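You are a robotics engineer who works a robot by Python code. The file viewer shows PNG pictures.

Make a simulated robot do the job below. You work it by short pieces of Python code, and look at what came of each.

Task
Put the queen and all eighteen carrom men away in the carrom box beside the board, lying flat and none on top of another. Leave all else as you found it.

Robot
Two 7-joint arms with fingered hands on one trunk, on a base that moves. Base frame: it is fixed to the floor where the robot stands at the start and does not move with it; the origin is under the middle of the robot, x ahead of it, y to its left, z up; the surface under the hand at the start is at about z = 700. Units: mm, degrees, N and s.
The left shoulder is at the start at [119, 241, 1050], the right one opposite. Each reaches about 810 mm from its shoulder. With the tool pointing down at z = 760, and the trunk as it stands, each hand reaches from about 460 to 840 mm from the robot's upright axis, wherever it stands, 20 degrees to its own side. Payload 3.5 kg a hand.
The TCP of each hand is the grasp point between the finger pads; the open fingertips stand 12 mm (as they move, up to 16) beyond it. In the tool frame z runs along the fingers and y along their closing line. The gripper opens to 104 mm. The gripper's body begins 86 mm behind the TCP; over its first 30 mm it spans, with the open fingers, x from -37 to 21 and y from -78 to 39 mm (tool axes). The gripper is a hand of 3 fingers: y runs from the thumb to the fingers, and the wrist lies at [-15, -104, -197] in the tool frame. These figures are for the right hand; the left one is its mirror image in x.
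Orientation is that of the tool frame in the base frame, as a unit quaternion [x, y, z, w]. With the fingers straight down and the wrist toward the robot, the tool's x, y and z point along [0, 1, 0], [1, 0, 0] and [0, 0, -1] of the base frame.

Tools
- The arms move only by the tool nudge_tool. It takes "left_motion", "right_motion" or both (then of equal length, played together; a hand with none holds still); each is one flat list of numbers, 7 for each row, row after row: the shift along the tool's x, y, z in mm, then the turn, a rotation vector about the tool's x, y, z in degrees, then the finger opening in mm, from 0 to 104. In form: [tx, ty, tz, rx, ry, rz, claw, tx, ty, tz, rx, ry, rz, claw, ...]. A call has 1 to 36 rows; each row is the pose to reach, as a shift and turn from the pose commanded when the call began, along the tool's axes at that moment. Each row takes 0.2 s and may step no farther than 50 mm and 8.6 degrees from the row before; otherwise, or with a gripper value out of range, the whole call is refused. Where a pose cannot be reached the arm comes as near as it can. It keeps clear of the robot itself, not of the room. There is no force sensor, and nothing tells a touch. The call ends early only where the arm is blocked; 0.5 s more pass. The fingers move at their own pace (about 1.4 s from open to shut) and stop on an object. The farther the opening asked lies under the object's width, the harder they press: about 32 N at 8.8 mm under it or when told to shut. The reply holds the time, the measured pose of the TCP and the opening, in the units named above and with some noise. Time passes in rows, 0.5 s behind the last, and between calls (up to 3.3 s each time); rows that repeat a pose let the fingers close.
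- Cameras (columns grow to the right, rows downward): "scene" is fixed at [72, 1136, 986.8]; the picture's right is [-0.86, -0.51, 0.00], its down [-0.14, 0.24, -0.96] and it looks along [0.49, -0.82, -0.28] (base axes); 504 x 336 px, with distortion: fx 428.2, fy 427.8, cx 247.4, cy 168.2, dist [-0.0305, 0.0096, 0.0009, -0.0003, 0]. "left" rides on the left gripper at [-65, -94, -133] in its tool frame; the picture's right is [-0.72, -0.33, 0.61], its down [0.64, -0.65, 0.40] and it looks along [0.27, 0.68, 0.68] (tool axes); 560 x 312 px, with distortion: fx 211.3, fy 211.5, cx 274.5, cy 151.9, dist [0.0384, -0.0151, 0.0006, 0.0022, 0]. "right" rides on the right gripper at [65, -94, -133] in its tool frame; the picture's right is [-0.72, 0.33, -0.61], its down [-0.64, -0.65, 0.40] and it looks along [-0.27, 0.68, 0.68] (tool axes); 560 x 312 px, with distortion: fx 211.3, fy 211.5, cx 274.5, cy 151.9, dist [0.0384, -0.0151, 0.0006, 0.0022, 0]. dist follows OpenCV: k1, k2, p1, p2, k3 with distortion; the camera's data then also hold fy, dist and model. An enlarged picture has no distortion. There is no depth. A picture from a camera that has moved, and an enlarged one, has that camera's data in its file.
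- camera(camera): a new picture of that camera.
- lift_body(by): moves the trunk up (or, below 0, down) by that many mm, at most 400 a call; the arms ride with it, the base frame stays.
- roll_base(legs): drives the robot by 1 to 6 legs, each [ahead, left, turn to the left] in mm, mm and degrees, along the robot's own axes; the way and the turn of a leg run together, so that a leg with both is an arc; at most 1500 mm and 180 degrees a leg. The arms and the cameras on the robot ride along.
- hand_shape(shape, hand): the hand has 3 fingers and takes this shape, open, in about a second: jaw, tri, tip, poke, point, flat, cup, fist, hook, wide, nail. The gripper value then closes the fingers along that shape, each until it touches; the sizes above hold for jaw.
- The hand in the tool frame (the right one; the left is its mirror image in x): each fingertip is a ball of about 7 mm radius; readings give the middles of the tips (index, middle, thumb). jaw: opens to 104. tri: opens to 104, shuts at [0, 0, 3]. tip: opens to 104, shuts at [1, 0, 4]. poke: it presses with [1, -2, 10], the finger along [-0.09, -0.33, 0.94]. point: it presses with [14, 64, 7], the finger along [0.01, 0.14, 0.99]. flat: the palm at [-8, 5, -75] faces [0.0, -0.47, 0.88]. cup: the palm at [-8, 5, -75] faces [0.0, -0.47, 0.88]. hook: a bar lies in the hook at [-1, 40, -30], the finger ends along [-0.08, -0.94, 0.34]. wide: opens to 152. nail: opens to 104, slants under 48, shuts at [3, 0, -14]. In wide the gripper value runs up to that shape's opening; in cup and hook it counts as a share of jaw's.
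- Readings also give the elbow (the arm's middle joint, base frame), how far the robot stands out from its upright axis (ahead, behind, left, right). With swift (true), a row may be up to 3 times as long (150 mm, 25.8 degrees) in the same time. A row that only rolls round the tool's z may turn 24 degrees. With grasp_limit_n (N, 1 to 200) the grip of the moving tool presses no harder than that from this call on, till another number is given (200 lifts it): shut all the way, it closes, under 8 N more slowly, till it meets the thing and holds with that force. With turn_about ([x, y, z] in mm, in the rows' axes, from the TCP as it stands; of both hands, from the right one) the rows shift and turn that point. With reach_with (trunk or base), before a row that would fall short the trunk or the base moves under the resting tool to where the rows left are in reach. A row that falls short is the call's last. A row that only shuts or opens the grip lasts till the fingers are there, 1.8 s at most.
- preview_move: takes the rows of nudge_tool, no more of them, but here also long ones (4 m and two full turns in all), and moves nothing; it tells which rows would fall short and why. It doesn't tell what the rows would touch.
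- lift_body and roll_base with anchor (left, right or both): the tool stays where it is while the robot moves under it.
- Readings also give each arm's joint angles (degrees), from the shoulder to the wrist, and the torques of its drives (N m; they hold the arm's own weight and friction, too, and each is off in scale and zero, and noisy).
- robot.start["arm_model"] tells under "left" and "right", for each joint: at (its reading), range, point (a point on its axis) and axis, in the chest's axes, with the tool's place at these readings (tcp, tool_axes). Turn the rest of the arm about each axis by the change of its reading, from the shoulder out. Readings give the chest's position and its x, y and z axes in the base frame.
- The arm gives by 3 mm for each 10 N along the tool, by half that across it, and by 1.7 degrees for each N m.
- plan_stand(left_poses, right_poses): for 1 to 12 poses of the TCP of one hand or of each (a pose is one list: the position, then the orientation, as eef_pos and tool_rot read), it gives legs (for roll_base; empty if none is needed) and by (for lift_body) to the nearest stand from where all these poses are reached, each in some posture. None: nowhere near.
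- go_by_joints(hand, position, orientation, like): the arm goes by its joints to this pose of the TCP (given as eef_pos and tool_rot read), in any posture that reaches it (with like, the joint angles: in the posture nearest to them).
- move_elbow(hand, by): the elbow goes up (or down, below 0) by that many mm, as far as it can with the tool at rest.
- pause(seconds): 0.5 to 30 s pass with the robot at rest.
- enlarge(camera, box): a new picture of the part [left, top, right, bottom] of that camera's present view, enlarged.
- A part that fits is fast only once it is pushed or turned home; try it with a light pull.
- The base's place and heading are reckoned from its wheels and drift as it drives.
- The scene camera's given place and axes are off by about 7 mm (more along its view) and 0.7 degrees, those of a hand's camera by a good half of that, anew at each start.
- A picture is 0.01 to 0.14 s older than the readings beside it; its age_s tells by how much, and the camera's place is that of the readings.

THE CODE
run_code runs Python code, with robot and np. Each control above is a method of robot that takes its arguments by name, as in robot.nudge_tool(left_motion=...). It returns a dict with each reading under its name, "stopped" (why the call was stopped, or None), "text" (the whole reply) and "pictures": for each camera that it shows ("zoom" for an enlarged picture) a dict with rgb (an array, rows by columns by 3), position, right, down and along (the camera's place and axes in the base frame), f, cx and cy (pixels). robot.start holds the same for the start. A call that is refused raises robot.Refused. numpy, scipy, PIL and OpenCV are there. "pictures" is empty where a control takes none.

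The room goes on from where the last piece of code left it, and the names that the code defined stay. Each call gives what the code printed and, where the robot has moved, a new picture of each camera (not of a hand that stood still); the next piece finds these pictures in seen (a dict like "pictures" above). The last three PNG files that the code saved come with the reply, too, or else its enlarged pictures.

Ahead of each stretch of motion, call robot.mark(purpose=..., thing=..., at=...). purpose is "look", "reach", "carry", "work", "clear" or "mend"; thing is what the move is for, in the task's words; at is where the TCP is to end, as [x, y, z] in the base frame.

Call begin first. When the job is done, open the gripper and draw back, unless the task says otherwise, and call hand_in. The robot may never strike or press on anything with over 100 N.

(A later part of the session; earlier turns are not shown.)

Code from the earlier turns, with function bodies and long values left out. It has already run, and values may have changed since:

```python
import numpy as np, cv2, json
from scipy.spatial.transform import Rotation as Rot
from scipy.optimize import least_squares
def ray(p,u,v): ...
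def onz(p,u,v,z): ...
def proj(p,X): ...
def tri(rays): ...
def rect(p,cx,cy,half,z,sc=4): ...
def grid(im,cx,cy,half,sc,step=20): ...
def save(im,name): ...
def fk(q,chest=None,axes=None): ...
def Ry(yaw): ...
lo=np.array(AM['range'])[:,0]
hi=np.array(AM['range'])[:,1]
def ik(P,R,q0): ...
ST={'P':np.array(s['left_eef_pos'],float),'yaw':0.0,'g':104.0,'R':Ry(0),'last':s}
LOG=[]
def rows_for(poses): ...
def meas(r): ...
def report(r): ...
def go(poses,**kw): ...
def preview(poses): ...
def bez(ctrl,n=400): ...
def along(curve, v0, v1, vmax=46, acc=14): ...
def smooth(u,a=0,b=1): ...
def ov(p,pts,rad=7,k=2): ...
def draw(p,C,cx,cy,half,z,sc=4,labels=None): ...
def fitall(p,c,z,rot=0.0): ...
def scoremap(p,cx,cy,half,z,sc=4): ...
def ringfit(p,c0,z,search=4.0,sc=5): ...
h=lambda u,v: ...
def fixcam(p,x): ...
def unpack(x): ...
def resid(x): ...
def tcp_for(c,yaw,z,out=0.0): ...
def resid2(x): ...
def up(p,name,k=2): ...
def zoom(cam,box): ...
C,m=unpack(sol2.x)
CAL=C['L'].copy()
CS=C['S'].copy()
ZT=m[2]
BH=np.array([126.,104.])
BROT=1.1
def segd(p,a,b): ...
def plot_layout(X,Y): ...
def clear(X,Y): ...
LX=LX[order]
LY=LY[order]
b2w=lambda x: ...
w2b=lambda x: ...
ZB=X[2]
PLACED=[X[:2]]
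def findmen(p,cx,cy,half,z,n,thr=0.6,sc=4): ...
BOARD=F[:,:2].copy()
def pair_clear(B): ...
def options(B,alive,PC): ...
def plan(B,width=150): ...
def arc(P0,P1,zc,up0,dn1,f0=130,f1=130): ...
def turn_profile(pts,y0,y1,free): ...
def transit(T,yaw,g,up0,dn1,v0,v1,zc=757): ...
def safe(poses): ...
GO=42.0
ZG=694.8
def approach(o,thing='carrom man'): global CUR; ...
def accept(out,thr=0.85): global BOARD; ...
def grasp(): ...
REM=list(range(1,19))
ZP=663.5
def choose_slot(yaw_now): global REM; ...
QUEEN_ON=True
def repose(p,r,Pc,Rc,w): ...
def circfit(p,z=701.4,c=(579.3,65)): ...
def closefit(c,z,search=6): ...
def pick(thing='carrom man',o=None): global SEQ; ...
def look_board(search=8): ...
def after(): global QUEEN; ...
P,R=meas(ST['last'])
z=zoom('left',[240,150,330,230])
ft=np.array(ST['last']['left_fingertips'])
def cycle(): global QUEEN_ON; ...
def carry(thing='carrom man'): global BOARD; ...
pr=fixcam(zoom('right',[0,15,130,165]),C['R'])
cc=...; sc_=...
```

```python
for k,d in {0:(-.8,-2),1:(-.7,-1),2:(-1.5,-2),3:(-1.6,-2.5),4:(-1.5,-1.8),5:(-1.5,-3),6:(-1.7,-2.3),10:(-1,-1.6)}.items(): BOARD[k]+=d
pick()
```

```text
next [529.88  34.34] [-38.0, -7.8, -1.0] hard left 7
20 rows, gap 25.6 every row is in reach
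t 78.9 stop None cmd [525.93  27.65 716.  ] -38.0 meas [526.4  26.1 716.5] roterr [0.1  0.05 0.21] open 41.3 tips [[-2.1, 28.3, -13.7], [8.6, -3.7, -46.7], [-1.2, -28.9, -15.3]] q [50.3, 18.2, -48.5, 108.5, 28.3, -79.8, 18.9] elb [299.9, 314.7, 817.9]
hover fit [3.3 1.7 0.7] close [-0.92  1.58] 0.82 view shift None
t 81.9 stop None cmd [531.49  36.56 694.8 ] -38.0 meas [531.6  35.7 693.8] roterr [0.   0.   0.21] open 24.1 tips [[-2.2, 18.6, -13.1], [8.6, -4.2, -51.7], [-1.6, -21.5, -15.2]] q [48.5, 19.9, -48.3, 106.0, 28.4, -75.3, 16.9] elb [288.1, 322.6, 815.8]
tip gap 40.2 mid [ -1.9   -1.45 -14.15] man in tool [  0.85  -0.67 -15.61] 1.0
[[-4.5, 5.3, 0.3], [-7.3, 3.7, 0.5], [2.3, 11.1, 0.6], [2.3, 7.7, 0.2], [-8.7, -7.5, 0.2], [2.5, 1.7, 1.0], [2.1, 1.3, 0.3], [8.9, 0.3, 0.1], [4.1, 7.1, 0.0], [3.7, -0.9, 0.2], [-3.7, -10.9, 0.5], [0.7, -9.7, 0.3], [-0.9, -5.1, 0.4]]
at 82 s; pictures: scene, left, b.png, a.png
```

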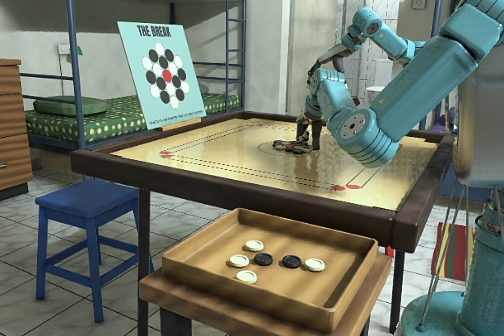

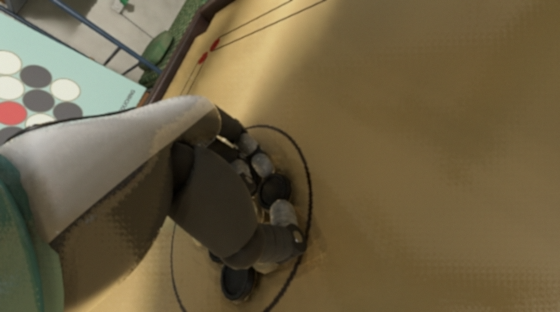

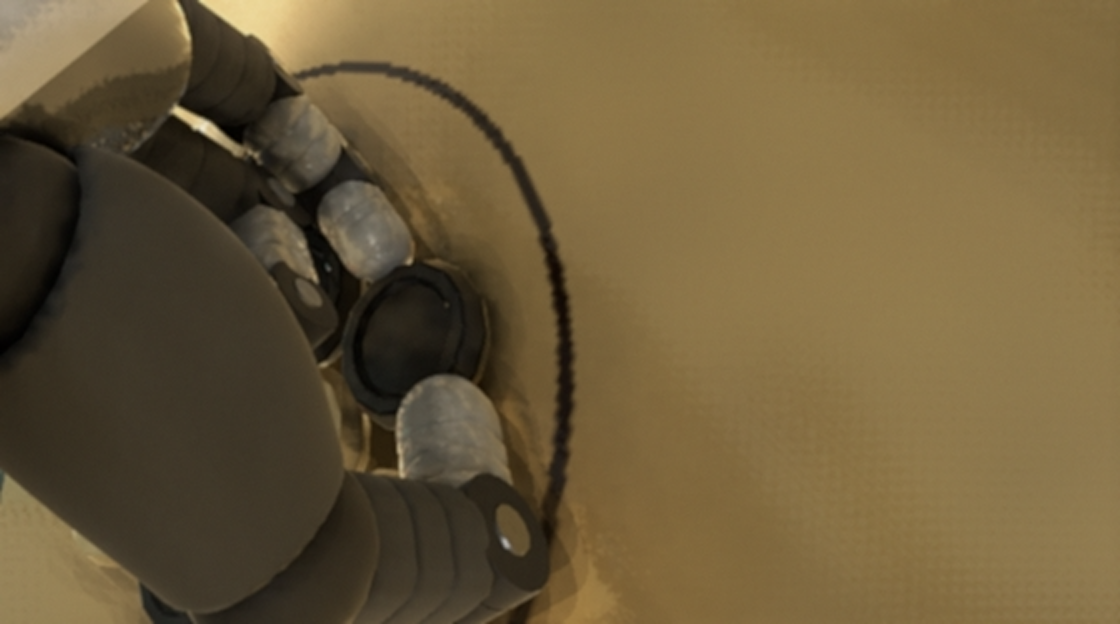

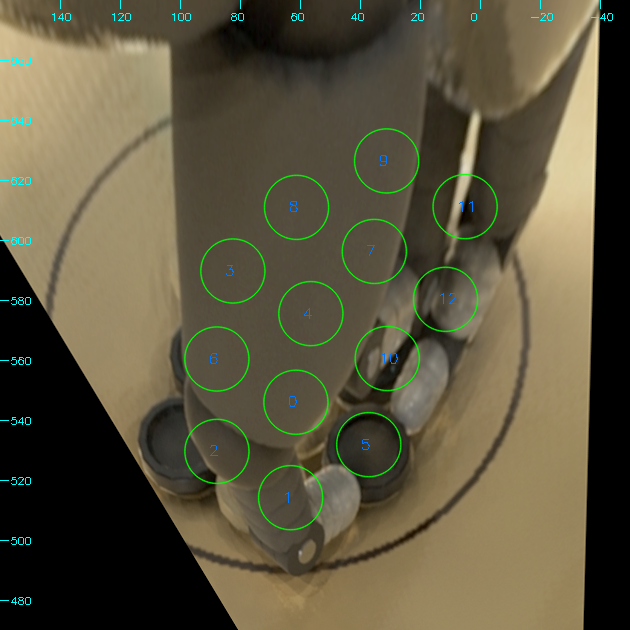

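```python
zs=zoom('scene',[258,128,322,170]);up(zs,'c.png');ps=fixcam(zs,CS)
pr=fixcam(zoom('right',[0,15,130,165]),C['R'])
save(np.hstack([draw(pr,BOARD,575,60,105,ZT,2.8),draw(ps,BOARD,575,60,105,ZT,2.8)]),'a.png')
for k,c in enumerate(BOARD):
    cc,sc_=ringfit(pr,c,ZT,13);c2,s2=ringfit(ps,c,ZT,14);print(k,c,cc-c,round(sc_,2),c2-c,round(s2,2))
```

```text
0 [545.9   61.33] [11.1 -6.7] 0.23 [1.3 3.1] 1.06
1 [514.08  63.1 ] [ -1.1 -12.9] 0.0 [ 5.7 11.9] 1.03
2 [529.52  87.67] [12.1 -4.5] 0.0 [ 3.9 13.1] 1.15
3 [589.66  82.37] [5.3 2.7] 0.25 [3.1 7.1] 1.29
4 [575.46  56.37] [-12.1  -1.1] 0.28 [2.9 7.5] 1.23
5 [531.79  37.06] [-0.7 -0.9] 0.59 [-0.7  1.5] 0.92
6 [560.33  87.7 ] [ -0.1 -12.3] 0.04 [1.3 2.1] 1.11
7 [596.18  35.22] [2.5 3.5] 1.11 [1.7 5.5] 1.17
8 [610.88  61.13] [3.1 3.7] 0.98 [2.1 4.3] 1.21
9 [626.34  31.12] [1.7 0.9] 1.23 [0.1 1.7] 1.02
10 [560.5   30.91] [12.9  1.3] 0.37 [2.5 7.5] 0.99
11 [611.12   4.96] [2.5 0.3] 1.28 [1.9 2.1] 0.82
12 [580.21  11.46] [4.7 0.5] 0.56 [4.3 2.7] 1.15
at 82 s; pictures: c.png, a.png
```

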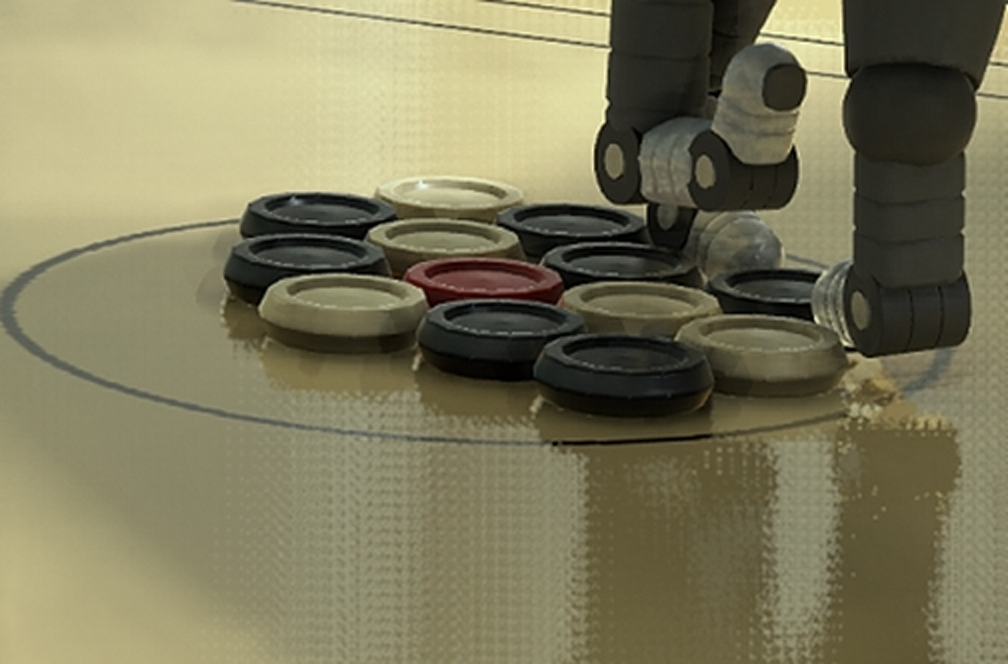

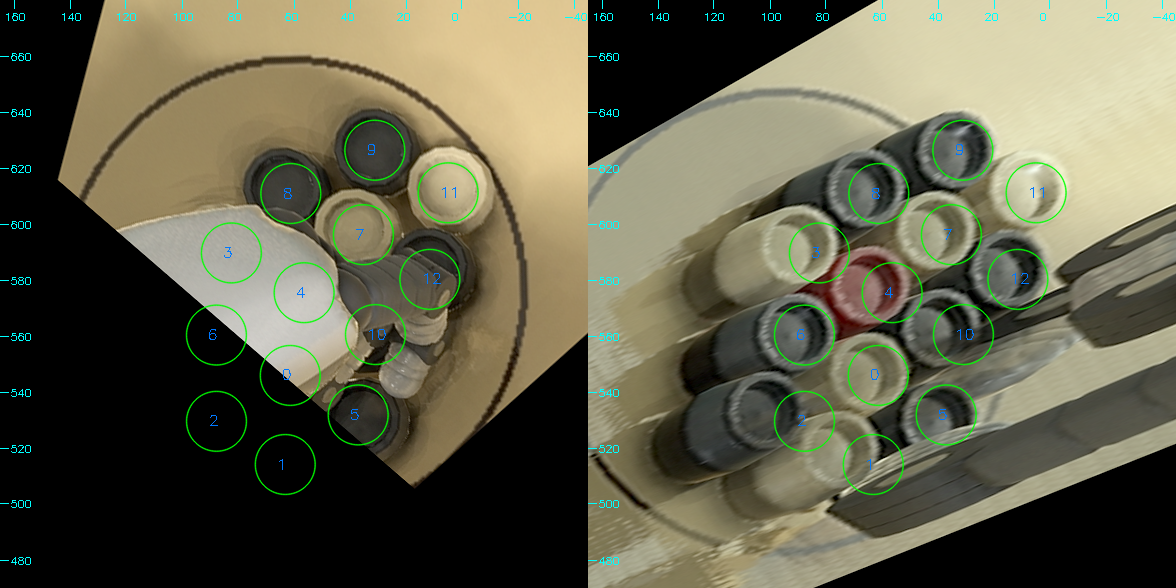

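```python
SB=np.array([-0.4,1.5])
for k,c in enumerate(BOARD.copy()):
    if k==CUR['i']: continue
    c2,s2=ringfit(ps,c,ZT,14)
    if s2>0.8: BOARD[k]=c2-SB
QUEEN=BOARD[4].copy()
def after():
    global QUEEN
    qi=np.linalg.norm(BOARD-QUEEN,axis=1).argmin()
    pc,out=look_board(14)
    if (out[:,2]<=.85).any():
        ps=fixcam(zoom('scene',[258,128,322,170]),CS)
        for k in np.where(out[:,2]<=.85)[0]:
            c2,s2=ringfit(ps,BOARD[k],ZT,14);print('scene fit',k,round(s2,2),end='; ')
            if s2>.85: out[k]=[*(c2-SB-BOARD[k]),s2]
    print(np.round(out,1).tolist());accept(out)
    if QUEEN_ON: QUEEN=BOARD[qi].copy()
    save(draw(pc,BOARD,575,55,105,ZT,3),'a.png')
_options=options
def options(B,alive,PC): return [(i,y,c,sd,cost+(2.5 if sd<0 else 0)) for i,y,c,sd,cost in _options(B,alive,PC)]
cycle()
```

```text
slot 8 [310.1  655.57] -14.9 margin 4.1 free [1, 3, 6, 7, 8, 10, 12, 14]
22 rows, gap 37.0 every row is in reach
t 87.5 stop None cmd [311.08 655.86 663.5 ] -14.928946375259338 meas [310.7 655.5 663.5] roterr [ 0.    0.   -0.19] open 41.3 tips [[-1.2, 27.8, -14.5], [8.9, -4.1, -49.5], [-0.8, -29.0, -13.9]] q [-21.0, 51.1, 48.3, 72.2, 93.9, -67.2, -67.1] elb [31.9, 490.0, 898.8]
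placed [309.2  655.27] off [-0.9 -0.3] 1.2 n 7
check [308.79 655.19] 1.18
next [520.18  73.5 ] [-62.0, -1.5, -1.0] hard left 6
19 rows, gap 37.0 every row is in reach
t 92.4 stop None cmd [513.86  69.01 716.  ] -62.0 meas [512.9  70.5 719.7] roterr [-0.14  0.08  0.13] open 41.8 tips [[-1.2, 27.8, -14.5], [9.1, -4.5, -46.7], [-0.8, -29.0, -13.9]] q [-66.4, 146.7, 53.8, 107.9, 66.9, -22.1, 27.2] elb [384.1, 389.7, 1066.1]
hover fit [-0.3 -0.3  0.8] close [-0.25 -0.08] 0.77 view shift [-0.1 -0.3]
Traceback (most recent call last):
  File "code40", line 22, in <module>
    cycle()
    ~~~~~^^
  File "code36", line 11, in cycle
    if len(BOARD): pick()
                   ~~~~^^
  File "code33", line 16, in pick
    assert sc_>0.8 and np.abs(cc-BOARD[i]).max()<4.5,'look first'
           ^^^^^^^^^^^^^^^^^^^^^^^^^^^^^^^^^^^^^^^^^
AssertionError: look first
at 92 s; pictures: scene, left, b.png, c.png
```

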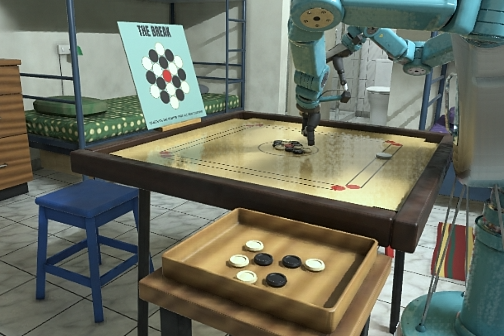

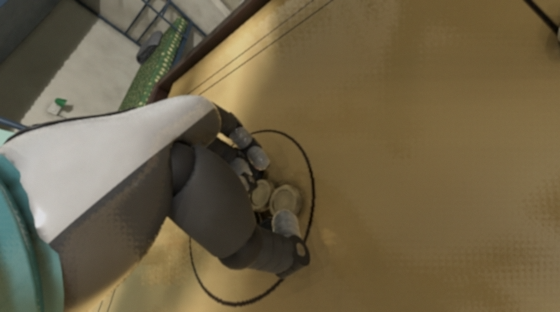

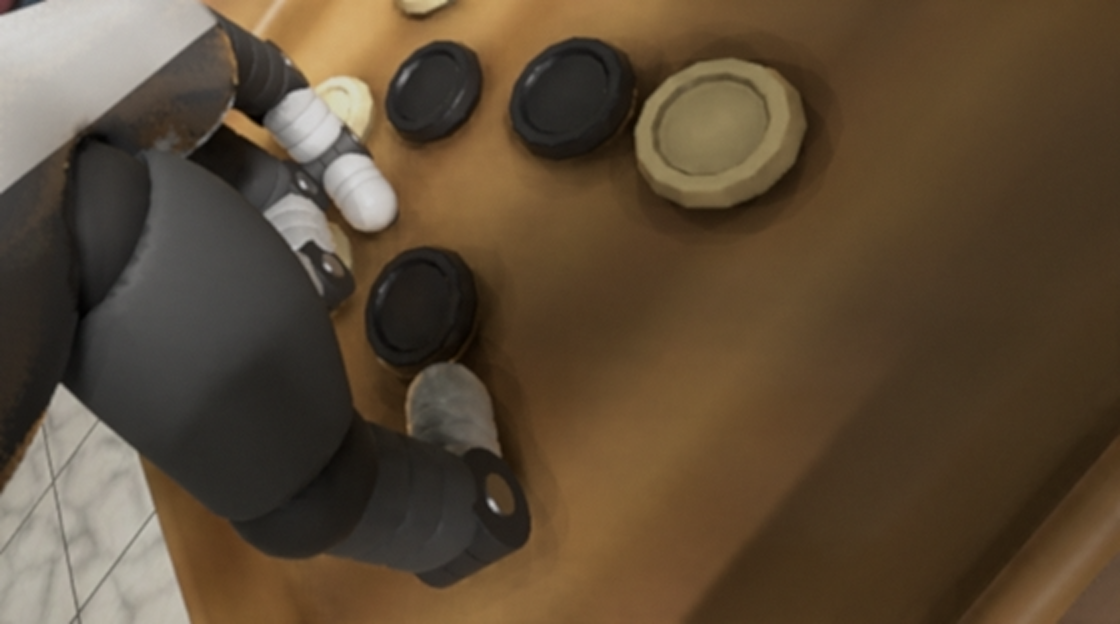

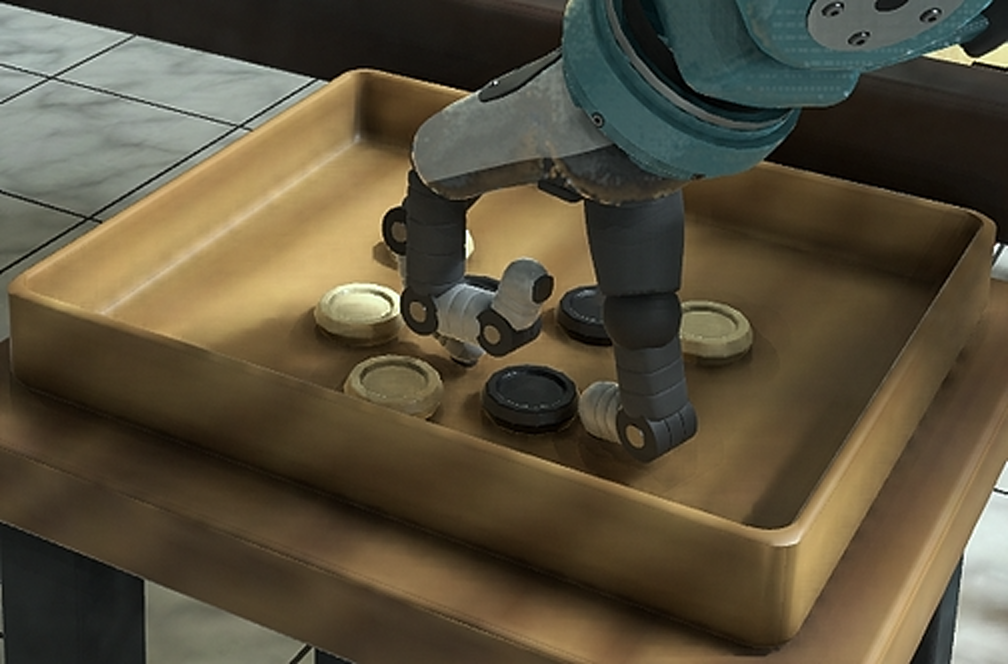

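```python
r=ST['last'];print(r['text'])
i=CUR['i'];yaw=CUR['yaw'];side=CUR['side'];c=BOARD[i]
T=tcp_for(c,yaw,ZG);A=tcp_for(c,yaw,ZG,10*side)
pv=preview([(np.r_[A[:2],711],yaw,GO),(np.r_[A[:2],703],yaw,GO),(A,yaw,GO),(T,yaw,GO)])
q=np.array(r['left_joint angles']);print(fk(q,r['chest position'],r['chest axes'])[0])
def ik2(P,R,q0,mg=0.5,w=0.02):
    def f(q):
        p,r_,_=fk(q,r['chest position'],r['chest axes']);return np.r_[p-P,200*Rot.from_matrix(r_@R.T).as_rotvec(),w*(q-q0)]
    x=least_squares(f,np.clip(q0,lo+mg+.01,hi-mg-.01),bounds=(lo+mg,hi-mg));return x.x,np.linalg.norm(x.fun[:6])
for P_ in (ST['P'],A,T): print(P_,ik2(P_,Ry(yaw),q))
for L_ in LOG[-8:]: print(L_['time'],L_['left_joint angles'],L_['left_elbow'])
up(zoom('left',[220,130,360,260]),'b.png')
```

```text
time: 92.4
left_eef_pos: [512.9, 70.5, 719.7]
left_tool_rot: [0.97, 0.243, -0.001, 0.001]
left_opening: 41.8
left_shape: nail
left_fingertips: [[-1.2, 27.8, -14.5], [9.1, -4.5, -46.7], [-0.8, -29.0, -13.9]]
left_joint angles: [-66.4, 146.7, 53.8, 107.9, 66.9, -22.1, 27.2]
left_joint torques: [13.79, 0.4, 7.84, -0.23, -0.27, 0.68, 0.11]
left_elbow: [384.1, 389.7, 1066.1]
right_eef_pos: [561.1, -169.2, 853.3]
right_tool_rot: [0.707, 0.707, 0.0, 0.0]
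right_opening: 103.5
right_shape: jaw
right_fingertips: [[5.3, 57.4, 2.2], [-11.2, 59.1, 3.8], [-0.1, -58.7, 2.3]]
right_joint angles: [77.1, 39.8, -54.7, 119.1, -137.5, 97.4, -119.9]
right_joint torques: [11.94, 2.49, 5.29, 1.44, -0.49, -0.32, 0.02]
right_elbow: [344.4, -414.4, 946.6]
left joints allow a turn about the tool's z of: [0.0, 0.0]
trunk travel left (down, up): [-150.0, 604.0]
robot x, y, heading: [1.8, -0.8, -0.2]
stands out: [639.0, 240.0, 460.0, 489.0]
chest position: [100.2, 0.4, 1055.0]
chest axes: [[0.9604, 0.0, -0.2785], [0.0, 1.0, 0.0], [0.2785, 0.0, 0.9604]]
left hand would fall short: row 1, 2, 3, 4 (row 1: joint 1, 2 at its end (1 is at the shoulder); short by 7.0 mm and 0.0 degrees; another posture of the arm reaches the last pose; with reach_with the robot looks for a place from which the rows are in reach)
left fingertips at the last pose, as now bent (base frame): [[534.0, 49.0, 709.0], [528.0, 82.0, 742.0], [508.0, 99.0, 709.0]]
[513.01  70.59 718.96]
[513.86  69.01 716.  ] (array([-65.5 , 146.5 ,  52.26, 108.45,  65.16, -20.51,  29.11]), np.float64(5.877058205264515))
[513.86  69.01 694.8 ] (array([-65.5 , 146.5 ,  48.35, 108.47,  56.46, -16.32,  36.85]), np.float64(17.075270776376144))
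[522.69  73.7  694.8 ] (array([-65.5 , 146.5 ,  48.32, 106.64,  61.55, -15.47,  31.49]), np.float64(16.611645050757886))
61.7 [-24.7, 39.6, 54.1, 89.8, 88.2, -74.9, -68.0] [-10.1, 449.8, 876.4]
66.0 [50.4, 9.1, -48.6, 102.5, 15.9, -84.1, 28.1] [303.8, 268.4, 811.5]
69.0 [48.4, 10.7, -48.6, 100.9, 15.5, -80.1, 27.3] [296.0, 274.4, 808.9]
74.5 [-11.1, 54.5, 42.2, 65.8, 89.8, -64.9, -61.4] [63.7, 499.4, 898.7]
78.9 [50.3, 18.2, -48.5, 108.5, 28.3, -79.8, 18.9] [299.9, 314.7, 817.9]
81.9 [48.5, 19.9, -48.3, 106.0, 28.4, -75.3, 16.9] [288.1, 322.6, 815.8]
87.5 [-21.0, 51.1, 48.3, 72.2, 93.9, -67.2, -67.1] [31.9, 490.0, 898.8]
92.4 [-66.4, 146.7, 53.8, 107.9, 66.9, -22.1, 27.2] [384.1, 389.7, 1066.1]
at 92 s; pictures: scene, b.png
```

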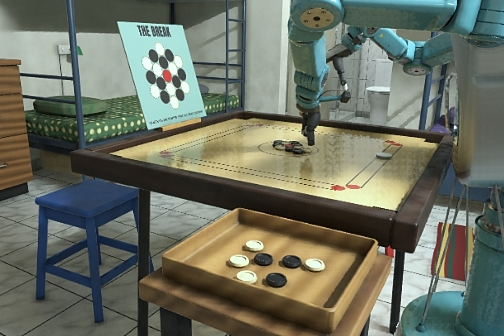

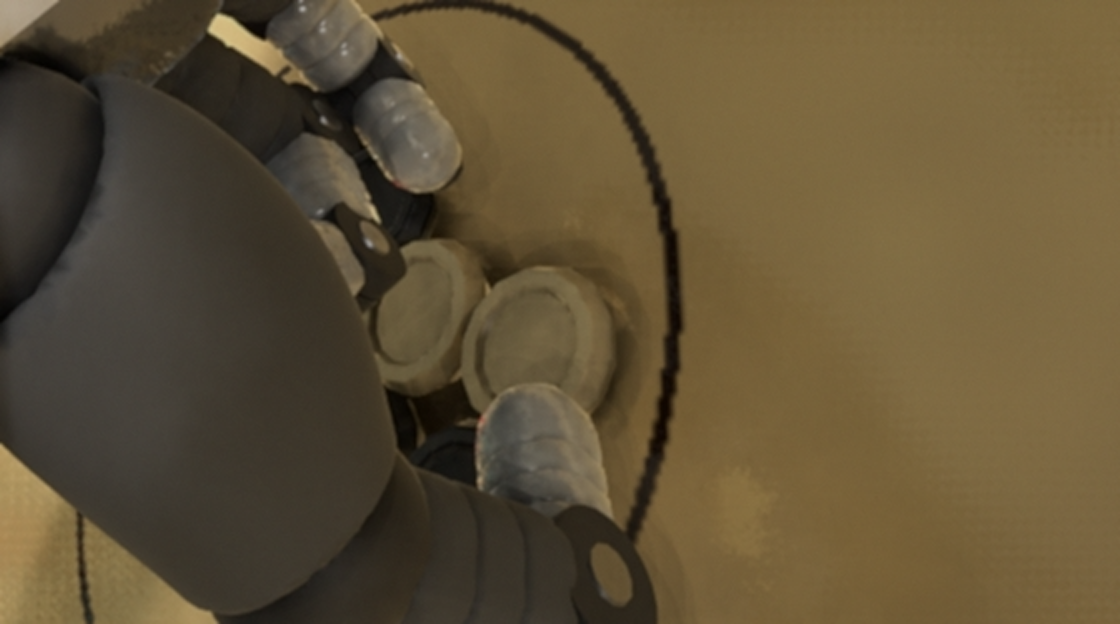

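```python
robot.mark(purpose='reach',thing='carrom man',at=[float(x) for x in T])
r=robot.lift_body(by=-35,anchor='left');ST['last']=r;report(r);print(r['text'])
pv=preview([(np.r_[A[:2],711],yaw,GO),(np.r_[A[:2],703],yaw,GO),(A,yaw,GO),(T,yaw,GO)])
```

```text
t 92.8 stop None cmd [513.86  69.01 716.  ] -62.0 meas [512.9  70.6 719.5] roterr [-0.14  0.08  0.13] open 41.8 tips [[-1.2, 27.8, -14.5], [9.1, -4.5, -46.7], [-0.8, -29.0, -13.9]] q [-66.4, 146.7, 53.8, 107.9, 66.9, -22.1, 27.3] elb [384.1, 389.7, 1066.1]
time: 92.8
left_eef_pos: [512.9, 70.6, 719.5]
left_tool_rot: [0.97, 0.243, -0.001, 0.001]
left_opening: 41.8
left_shape: nail
left_fingertips: [[-1.2, 27.8, -14.5], [9.1, -4.5, -46.7], [-0.8, -29.0, -13.9]]
left_joint angles: [-66.4, 146.7, 53.8, 107.9, 66.9, -22.1, 27.3]
left_joint torques: [14.59, 0.0, 7.84, -0.04, -0.21, 0.63, 0.05]
left_elbow: [384.1, 389.7, 1066.1]
left hand out of reach, approached as far as the arm can: row 1
right_eef_pos: [561.1, -169.2, 853.3]
right_tool_rot: [0.707, 0.707, 0.0, 0.0]
right_opening: 103.5
right_shape: jaw
right_fingertips: [[5.3, 57.4, 2.2], [-11.2, 59.1, 3.8], [-0.1, -58.7, 2.3]]
right_joint angles: [77.2, 39.8, -54.7, 119.1, -137.5, 97.4, -119.9]
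right_joint torques: [12.04, 2.14, 5.26, 1.52, -0.48, -0.31, 0.02]
right_elbow: [344.4, -414.4, 946.6]
trunk travel left (down, up): [-150.0, 604.0]
robot x, y, heading: [1.8, -0.8, -0.2]
stands out: [639.0, 240.0, 460.0, 489.0]
chest position: [100.3, 0.4, 1055.0]
chest axes: [[0.9604, 0.0, -0.2785], [0.0, 1.0, 0.0], [0.2785, 0.0, 0.9604]]
left hand would fall short: row 2, 3, 4 (row 2: joint 1, 2 at its end (1 is at the shoulder); short by 9.0 mm and 0.0 degrees; another posture of the arm reaches the last pose; with reach_with the robot looks for a place from which the rows are in reach)
left fingertips at the last pose, as now bent (base frame): [[534.0, 51.0, 712.0], [528.0, 84.0, 745.0], [507.0, 101.0, 712.0]]
at 93 s; pictures: scene
```

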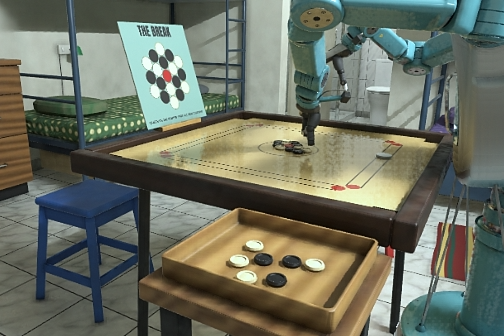

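```python
r=robot.lift_body(by=-35,anchor='left');ST['last']=r;report(r);print(r['text'])
ST['P']=np.array(r['left_eef_pos'],float)
pv=preview([(np.r_[A[:2],711],yaw,GO),(np.r_[A[:2],703],yaw,GO),(A,yaw,GO),(T,yaw,GO)])
```

```text
t 94.2 stop None cmd [513.86  69.01 716.  ] -62.0 meas [513.   70.9 720. ] roterr [-0.22 -0.06  0.13] open 41.8 tips [[-1.2, 27.8, -14.5], [9.1, -4.5, -46.7], [-0.8, -29.0, -13.9]] q [-59.2, 143.7, 55.5, 114.5, 68.4, -26.1, 28.7] elb [389.9, 400.4, 1051.8]
time: 94.2
left_eef_pos: [513.0, 70.9, 720.0]
left_tool_rot: [0.97, 0.243, 0.0, 0.002]
left_opening: 41.8
left_shape: nail
left_fingertips: [[-1.2, 27.8, -14.5], [9.1, -4.5, -46.7], [-0.8, -29.0, -13.9]]
left_joint angles: [-59.2, 143.7, 55.5, 114.5, 68.4, -26.1, 28.7]
left_joint torques: [13.32, 0.64, 7.75, -0.36, -0.17, 0.75, 0.0]
left_elbow: [389.9, 400.4, 1051.8]
right_eef_pos: [563.6, -169.9, 818.2]
right_tool_rot: [0.707, 0.707, 0.0, 0.0]
right_opening: 103.5
right_shape: jaw
right_fingertips: [[5.3, 57.4, 2.2], [-11.2, 59.1, 3.8], [-0.1, -58.7, 2.3]]
right_joint angles: [88.7, 44.9, -66.2, 122.7, -132.5, 92.9, -111.9]
right_joint torques: [11.2, 1.51, 5.72, 0.6, -0.51, -0.32, -0.03]
right_elbow: [357.9, -433.5, 945.9]
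trunk travel left (down, up): [-115.0, 639.0]
robot x, y, heading: [1.8, -0.8, -0.2]
stands out: [639.0, 240.0, 473.0, 505.0]
chest position: [115.7, -0.8, 1020.0]
chest axes: [[0.9469, 0.0, -0.3214], [0.0, 1.0, 0.0], [0.3214, 0.0, 0.9469]]
every row is in reach
left fingertips at the last pose, as now bent (base frame): [[535.0, 49.0, 708.0], [529.0, 82.0, 741.0], [508.0, 99.0, 708.0]]
at 94 s; pictures: scene, right
```

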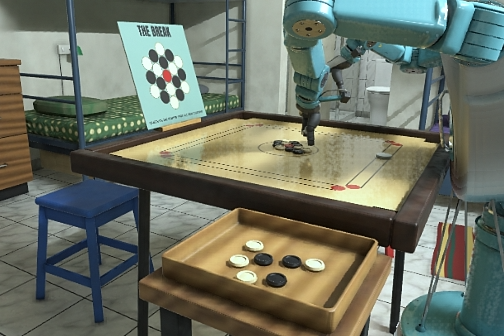

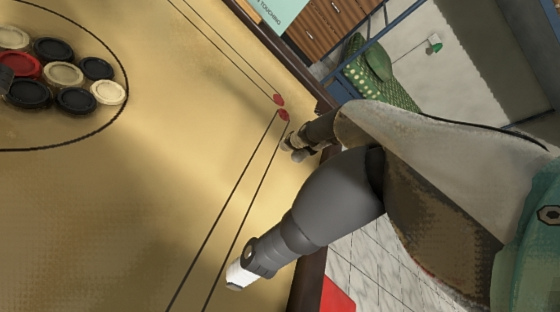

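```python
import re
def sync(n=24):
    ft=np.array(ST['last']['left_fingertips']);A_=[];B_=[];rg=np.random.default_rng(1)
    for k in range(n):
        d=rg.uniform(-1,1,3)*[150,150,60]+[0,0,-70]
        t=robot.preview_move(left_motion=[*map(float,d),0,0,0,GO])['text']
        tp=np.array(json.loads(re.search(r'\(base frame\): (\[\[.*\]\])',t).group(1)))
        A_+=list(d+ft);B_+=list(tp)
    A_=np.array(A_);B_=np.array(B_);Rr,e=Rot.align_vectors(B_-B_.mean(0),A_-A_.mean(0));Rm_=Rr.as_matrix();Pm=B_.mean(0)-Rm_@A_.mean(0)
    print('commanded',Pm,'was',ST['P'],'rot',np.degrees(Rot.from_matrix(Rm_@ST['R'].T).as_rotvec()),'rms',e/np.sqrt(len(A_)))
    return Pm,Rm_
Pm,Rm_=sync()
```

```text
commanded [513.12  70.9  718.93] was [513.   70.9 720. ] rot [-0.12 -0.03  0.03] rms 0.6714158457689767
at 94 s; pictures: scene
```

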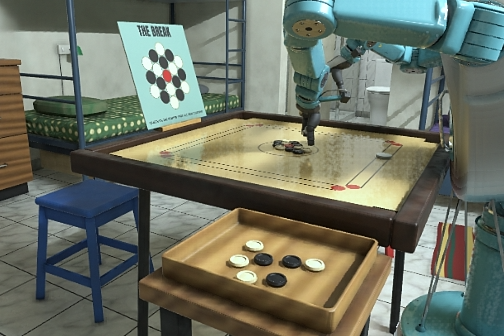

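```python
ST['P']=Pm;ST['R']=Rm_
cc,sc_=closefit(BOARD[CUR['i']],ZT);print(cc-BOARD[CUR['i']],sc_)
r=grasp();after();print(r['text'])
```

```text
[ 0.08 -0.08] 0.8197872638702393
t 97.1 stop None cmd [522.69  73.7  694.8 ] -62.0 meas [522.1  74.8 695.6] roterr [-0.14  0.08  0.13] open 24.8 tips [[-3.1, 18.7, -13.5], [9.0, -3.0, -52.0], [-2.3, -21.9, -15.4]] q [-62.1, 145.2, 54.0, 110.5, 67.3, -23.3, 27.6] elb [393.1, 391.6, 1040.2]
tip gap 40.7 mid [ -2.7   -1.6  -14.45] man in tool [ -1.96   2.31 -13.8 ] 0.92
scene fit 0 1.08; scene fit 2 1.29; scene fit 3 1.16; scene fit 4 1.21; scene fit 5 1.15; scene fit 6 1.08; scene fit 7 1.24; scene fit 8 1.2; scene fit 9 1.17; scene fit 10 0.89; scene fit 11 1.0; [[1.1, 3.4, 1.1], [1.3, -1.7, 0.9], [0.5, 0.4, 1.3], [0.3, 0.0, 1.2], [0.3, 0.0, 1.2], [1.9, 3.4, 1.1], [-0.1, 0.0, 1.1], [0.1, 0.0, 1.2], [-0.1, 0.0, 1.2], [-0.1, 0.0, 1.2], [-0.5, 0.2, 0.9], [0.1, 0.0, 1.0]]
time: 97.1
left_eef_pos: [522.1, 74.8, 695.6]
left_tool_rot: [0.97, 0.243, -0.001, 0.001]
left_opening: 24.8
left_shape: nail
left_fingertips: [[-3.1, 18.7, -13.5], [9.0, -3.0, -52.0], [-2.3, -21.9, -15.4]]
left_joint angles: [-62.1, 145.2, 54.0, 110.5, 67.3, -23.3, 27.6]
left_joint torques: [14.01, 0.44, 7.16, -0.02, -0.13, 0.65, 0.02]
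left_elbow: [393.1, 391.6, 1040.2]
right_eef_pos: [563.5, -169.7, 817.9]
right_tool_rot: [0.707, 0.707, 0.0, 0.0]
right_opening: 103.5
right_shape: jaw
right_fingertips: [[5.3, 57.4, 2.2], [-11.2, 59.1, 3.8], [-0.1, -58.7, 2.3]]
right_joint angles: [88.6, 44.9, -66.2, 122.6, -132.5, 92.8, -111.9]
right_joint torques: [11.61, 1.86, 5.52, 0.92, -0.52, -0.23, 0.03]
right_elbow: [357.9, -433.5, 945.9]
left joints allow a turn about the tool's z of: [0.0, -30.0]
trunk travel left (down, up): [-115.0, 639.0]
robot x, y, heading: [1.8, -0.8, -0.2]
stands out: [639.0, 240.0, 467.0, 505.0]
chest position: [115.3, -0.8, 1020.1]
chest axes: [[0.9471, 0.0, -0.321], [0.0, 1.0, 0.0], [0.321, 0.0, 0.9471]]
at 97 s; pictures: scene, left, b.png, a.png
```

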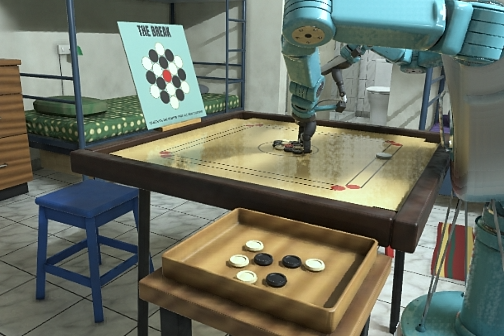

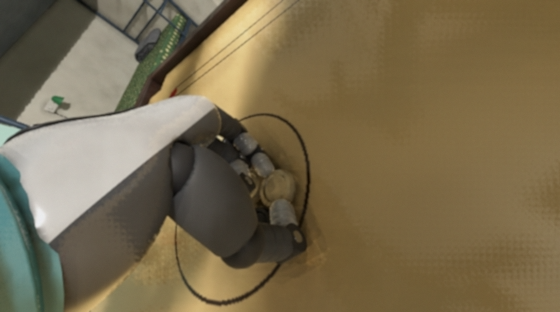

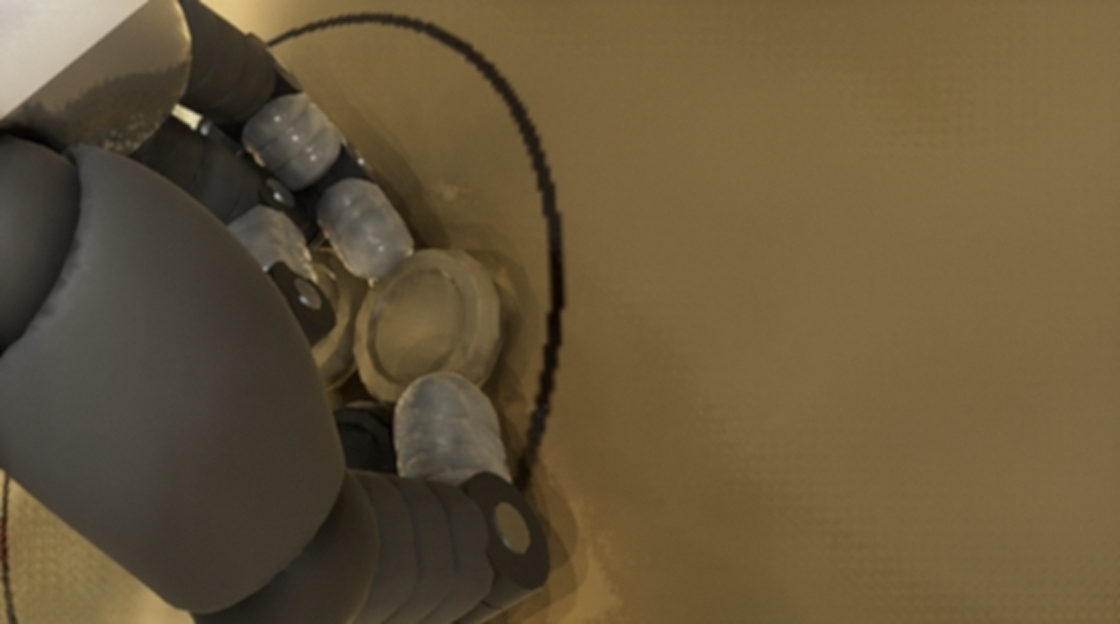

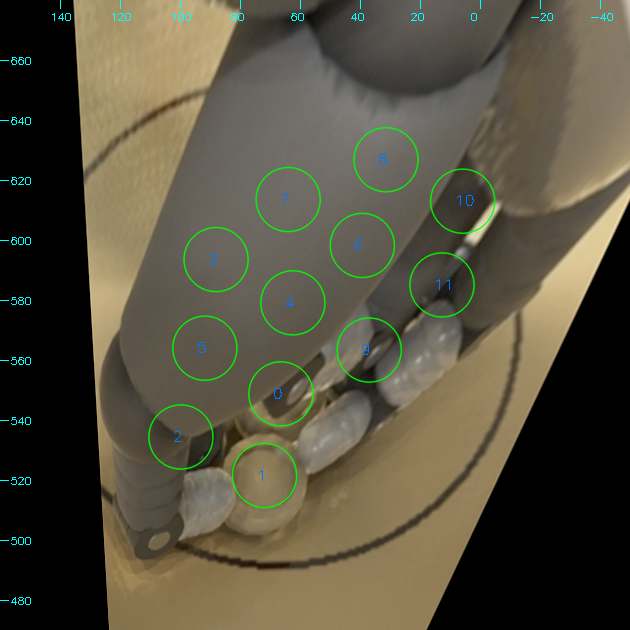

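```python
robot.mark(purpose='carry',thing='carrom man',at=[380,695,664])
r=robot.lift_body(by=35);ST['last']=r;report(r);print(r['text'])
Pm,Rm_=sync();ST['P']=Pm;ST['R']=Rm_
up(zoom('left',[220,130,360,260]),'b.png')
```

```text
t 98.2 stop None cmd [522.69  73.7  694.8 ] -62.0 meas [523.5  73.9 728.9] roterr [-0.03  0.11  0.02] open 25.1 tips [[-3.1, 18.7, -13.5], [8.3, -2.5, -55.4], [-2.3, -21.9, -15.4]] q [-64.1, 146.8, 53.3, 106.8, 74.1, -21.8, 21.4] elb [386.6, 386.1, 1074.9]
time: 98.2
left_eef_pos: [523.5, 73.9, 728.9]
left_tool_rot: [0.97, 0.242, -0.001, 0.0]
left_opening: 25.1
left_shape: nail
left_fingertips: [[-3.1, 18.7, -13.5], [8.3, -2.5, -55.4], [-2.3, -21.9, -15.4]]
left_joint angles: [-64.1, 146.8, 53.3, 106.8, 74.1, -21.8, 21.4]
left_joint torques: [14.92, -0.31, 8.36, -0.09, -0.25, 0.57, 0.11]
left_elbow: [386.6, 386.1, 1074.9]
right_eef_pos: [562.3, -168.1, 852.7]
right_tool_rot: [0.707, 0.707, 0.0, -0.001]
right_opening: 103.5
right_shape: jaw
right_fingertips: [[5.3, 57.4, 2.2], [-11.2, 59.1, 3.8], [-0.1, -58.7, 2.3]]
right_joint angles: [89.6, 44.6, -69.7, 119.2, -131.2, 89.8, -112.2]
right_joint torques: [12.41, 2.17, 5.95, 1.03, -0.47, -0.18, 0.05]
right_elbow: [348.8, -436.4, 990.4]
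trunk travel left (down, up): [-150.0, 604.0]
robot x, y, heading: [1.9, -0.8, -0.2]
stands out: [639.0, 240.0, 460.0, 502.0]
chest position: [101.6, 0.0, 1054.0]
chest axes: [[0.9599, 0.0, -0.2803], [0.0, 1.0, 0.0], [0.2803, 0.0, 0.9599]]
commanded [522.72  73.77 730.07] was [522.69  73.7  694.8 ] rot [-0.14 -0.1  -0.04] rms 0.7543078088072191
at 98 s; pictures: scene, right, left, b.png
```

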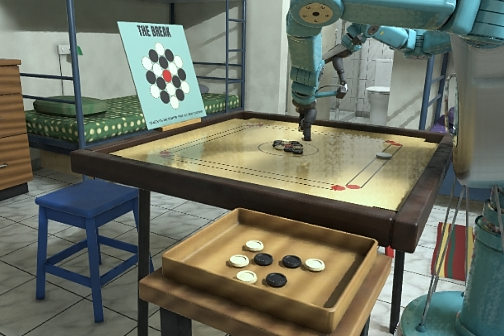

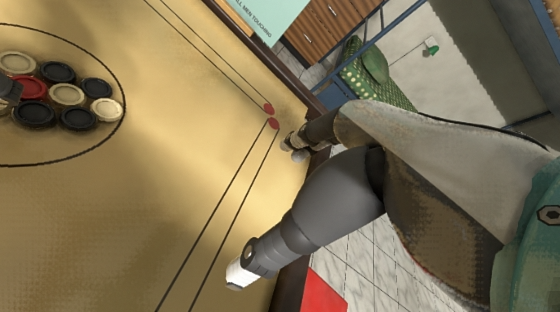

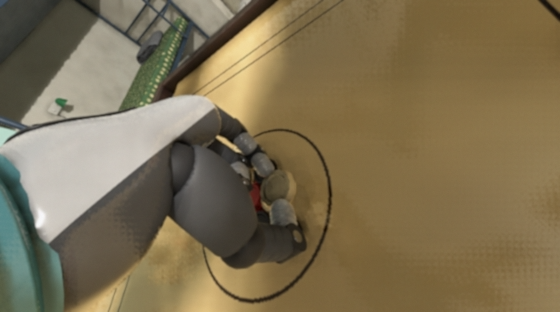

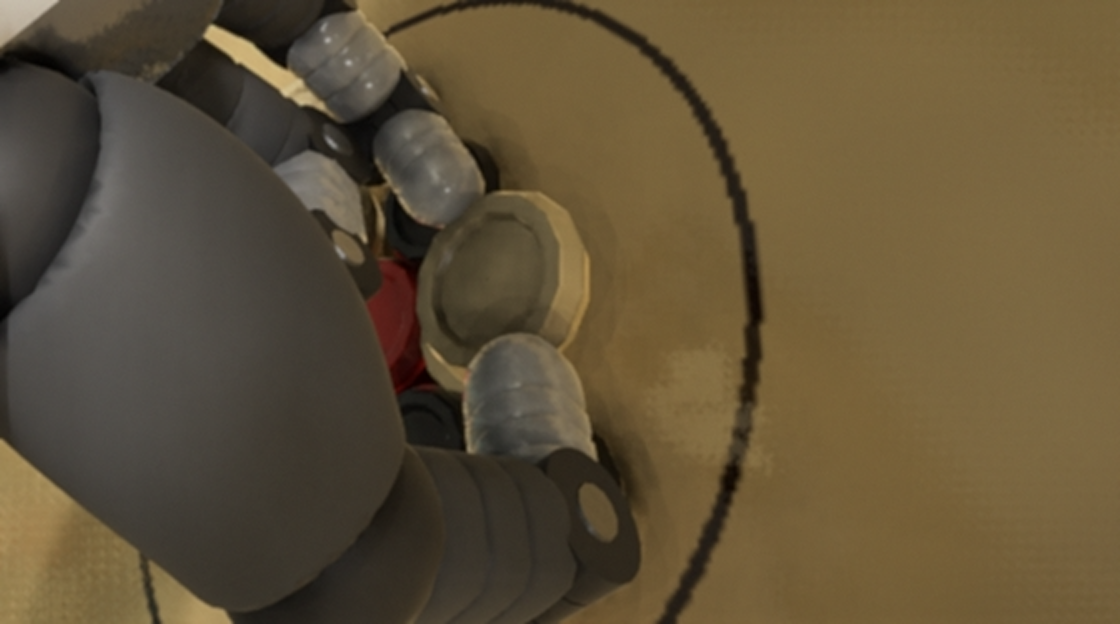

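```python
def transit(T,yaw,g,up0,dn1,v0,v1,zc=757,ymin=-1e9,ymax=1e9):
    for vmax in (46,42,38,34,30):
        pts,u=along(arc(ST['P'],T,zc,up0,dn1),v0,v1,vmax=vmax,acc=11)
        prev=np.vstack([ST['P'],pts[:-1]])
        free=(np.minimum(pts[:,2],prev[:,2])>np.where(pts[:,1]>400,697,708))&(pts[:,1]>ymin)&(pts[:,1]<ymax)
        if T[1]<400: free[-1]=False
        ys=turn_profile(pts,ST['yaw'],yaw,free)
        if np.abs(np.diff(np.r_[ST['yaw'],ys])).max()<8.4: break
    return [(p,y,g) for p,y in zip(pts,ys)]
def carry(thing='carrom man',up0=14,ymin=-1e9,k=None):
    global BOARD
    k0=choose_slot(ST['yaw']);k=k0 if k is None else k
    yaw=float(LY[k]+BROT);c=b2w(LX[k])
    ft=np.array(ST['last']['left_fingertips']);mid=(ft[0]+ft[2])/2
    T=np.r_[c,ZP]-Ry(yaw)@np.array([(mid[0]+CUR['rel'][0])/2,0.6*mid[1],0])
    poses=transit(T,yaw,0,up0,16,2.5,1.0,ymin=ymin)+[(T,yaw,GO)]
    gap=safe(poses);pv=robot.preview_move(left_motion=rows_for(poses));print(len(poses),'rows, gap',round(gap,1),pv['text'].split('\n')[0])
    assert gap>3 and 'every row is in reach' in pv['text'],pv['text']
    robot.mark(purpose='carry',thing=thing,at=[float(x) for x in T])
    r=go(poses);assert 'out of reach' not in r['text'] and r['stopped'] is None,r['text']
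    REM.remove(k);BOARD=np.delete(BOARD,CUR['i'],0)
    z=zoom('left',[200,100,440,290]);pc=fixcam(z,CAL);cc,sc_=ringfit(pc,c,ZB,10);PLACED.append(cc)
    print('placed',cc,'off',cc-c,round(sc_,2),'n',len(PLACED));up(z,'b.png');return r
r=carry(up0=2,ymin=190);up(zoom('scene',[160,200,380,330]),'c.png')
```

```text
slot 1 [381.46 695.8 ] -6.9 margin 4.1 free [1, 3, 6, 7, 10, 11, 12, 14]
21 rows, gap 1.5 every row is in reach
Traceback (most recent call last):
  File "code47", line 25, in <module>
    r=carry(up0=2,ymin=190);up(zoom('scene',[160,200,380,330]),'c.png')
  File "code47", line 19, in carry
    assert gap>3 and 'every row is in reach' in pv['text'],pv['text']
           ^^^^^^^^^^^^^^^^^^^^^^^^^^^^^^^^^^^^^^^^^^^^^^^
AssertionError: every row is in reach
left fingertips at the last pose, as now bent (base frame): [[401.0, 693.0, 678.0], [380.0, 706.0, 720.0], [360.0, 699.0, 680.0]]
at 98 s; pictures: scene
```

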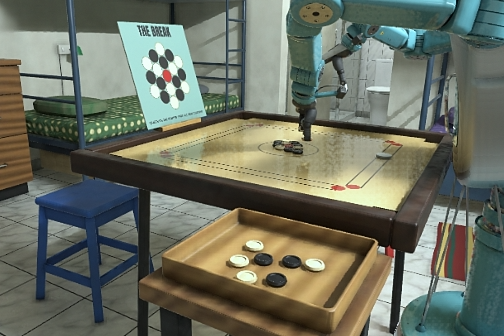

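```python
def clear(X,Y):
    n=len(X);a=np.radians(Y);ty=np.stack([np.cos(a),np.sin(a)],1);tx=np.stack([-np.sin(a),np.cos(a)],1)
    I,J=np.tril_indices(n,-1)
    mm=np.linalg.norm(X[I]-X[J],axis=1)-30.5
    fm=segd(X[J],X[I]-47*ty[I],X[I]+45*ty[I])-20.0
    w=[BH-np.abs(X+np.array([0,1.5]))-16]
    w[0]=np.minimum(w[0],BH-np.abs(X+13*tx+10*ty)-10)
    for x,y,rad in ((0,-50,9.5),(0,62,8),(12,52,10)):
        w.append(BH-np.abs(X+x*tx+y*ty)-rad-2)
    return mm,fm,np.concatenate(w).ravel()
k=choose_slot(-62)
save(plot_layout(np.vstack([[w2b(p) for p in PLACED],LX[REM]]),np.r_[np.zeros(len(PLACED)),LY[REM]]),'a.png');print(REM)
r=carry(up0=2,ymin=190);up(zoom('scene',[160,200,380,330]),'c.png')
```

```text
slot 1 [382.7  692.22] -11.3 margin 3.6 free [1, 3, 6, 7, 10, 11, 12, 14]
[1, 3, 6, 7, 10, 11, 12, 14, 15, 16, 17, 18]
slot 1 [382.71 692.2 ] -11.3 margin 3.6 free [1, 3, 6, 7, 10, 11, 12, 14]
21 rows, gap 3.3 every row is in reach
t 103.5 stop None cmd [384.11 694.3  663.5 ] -11.345438133947846 meas [383.4 694.3 663.6] roterr [ 0.25  0.06 -0.1 ] open 41.6 tips [[-0.9, 28.0, -14.5], [8.1, -3.8, -47.9], [-0.5, -29.7, -15.7]] q [-6.8, 72.3, 11.8, 51.5, 121.7, -53.2, -72.7] elb [111.3, 531.6, 960.2]
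placed [380.81 692.3 ] off [-1.9  0.1] 1.22 n 8
at 104 s; pictures: scene, left, a.png, b.png, c.png
```

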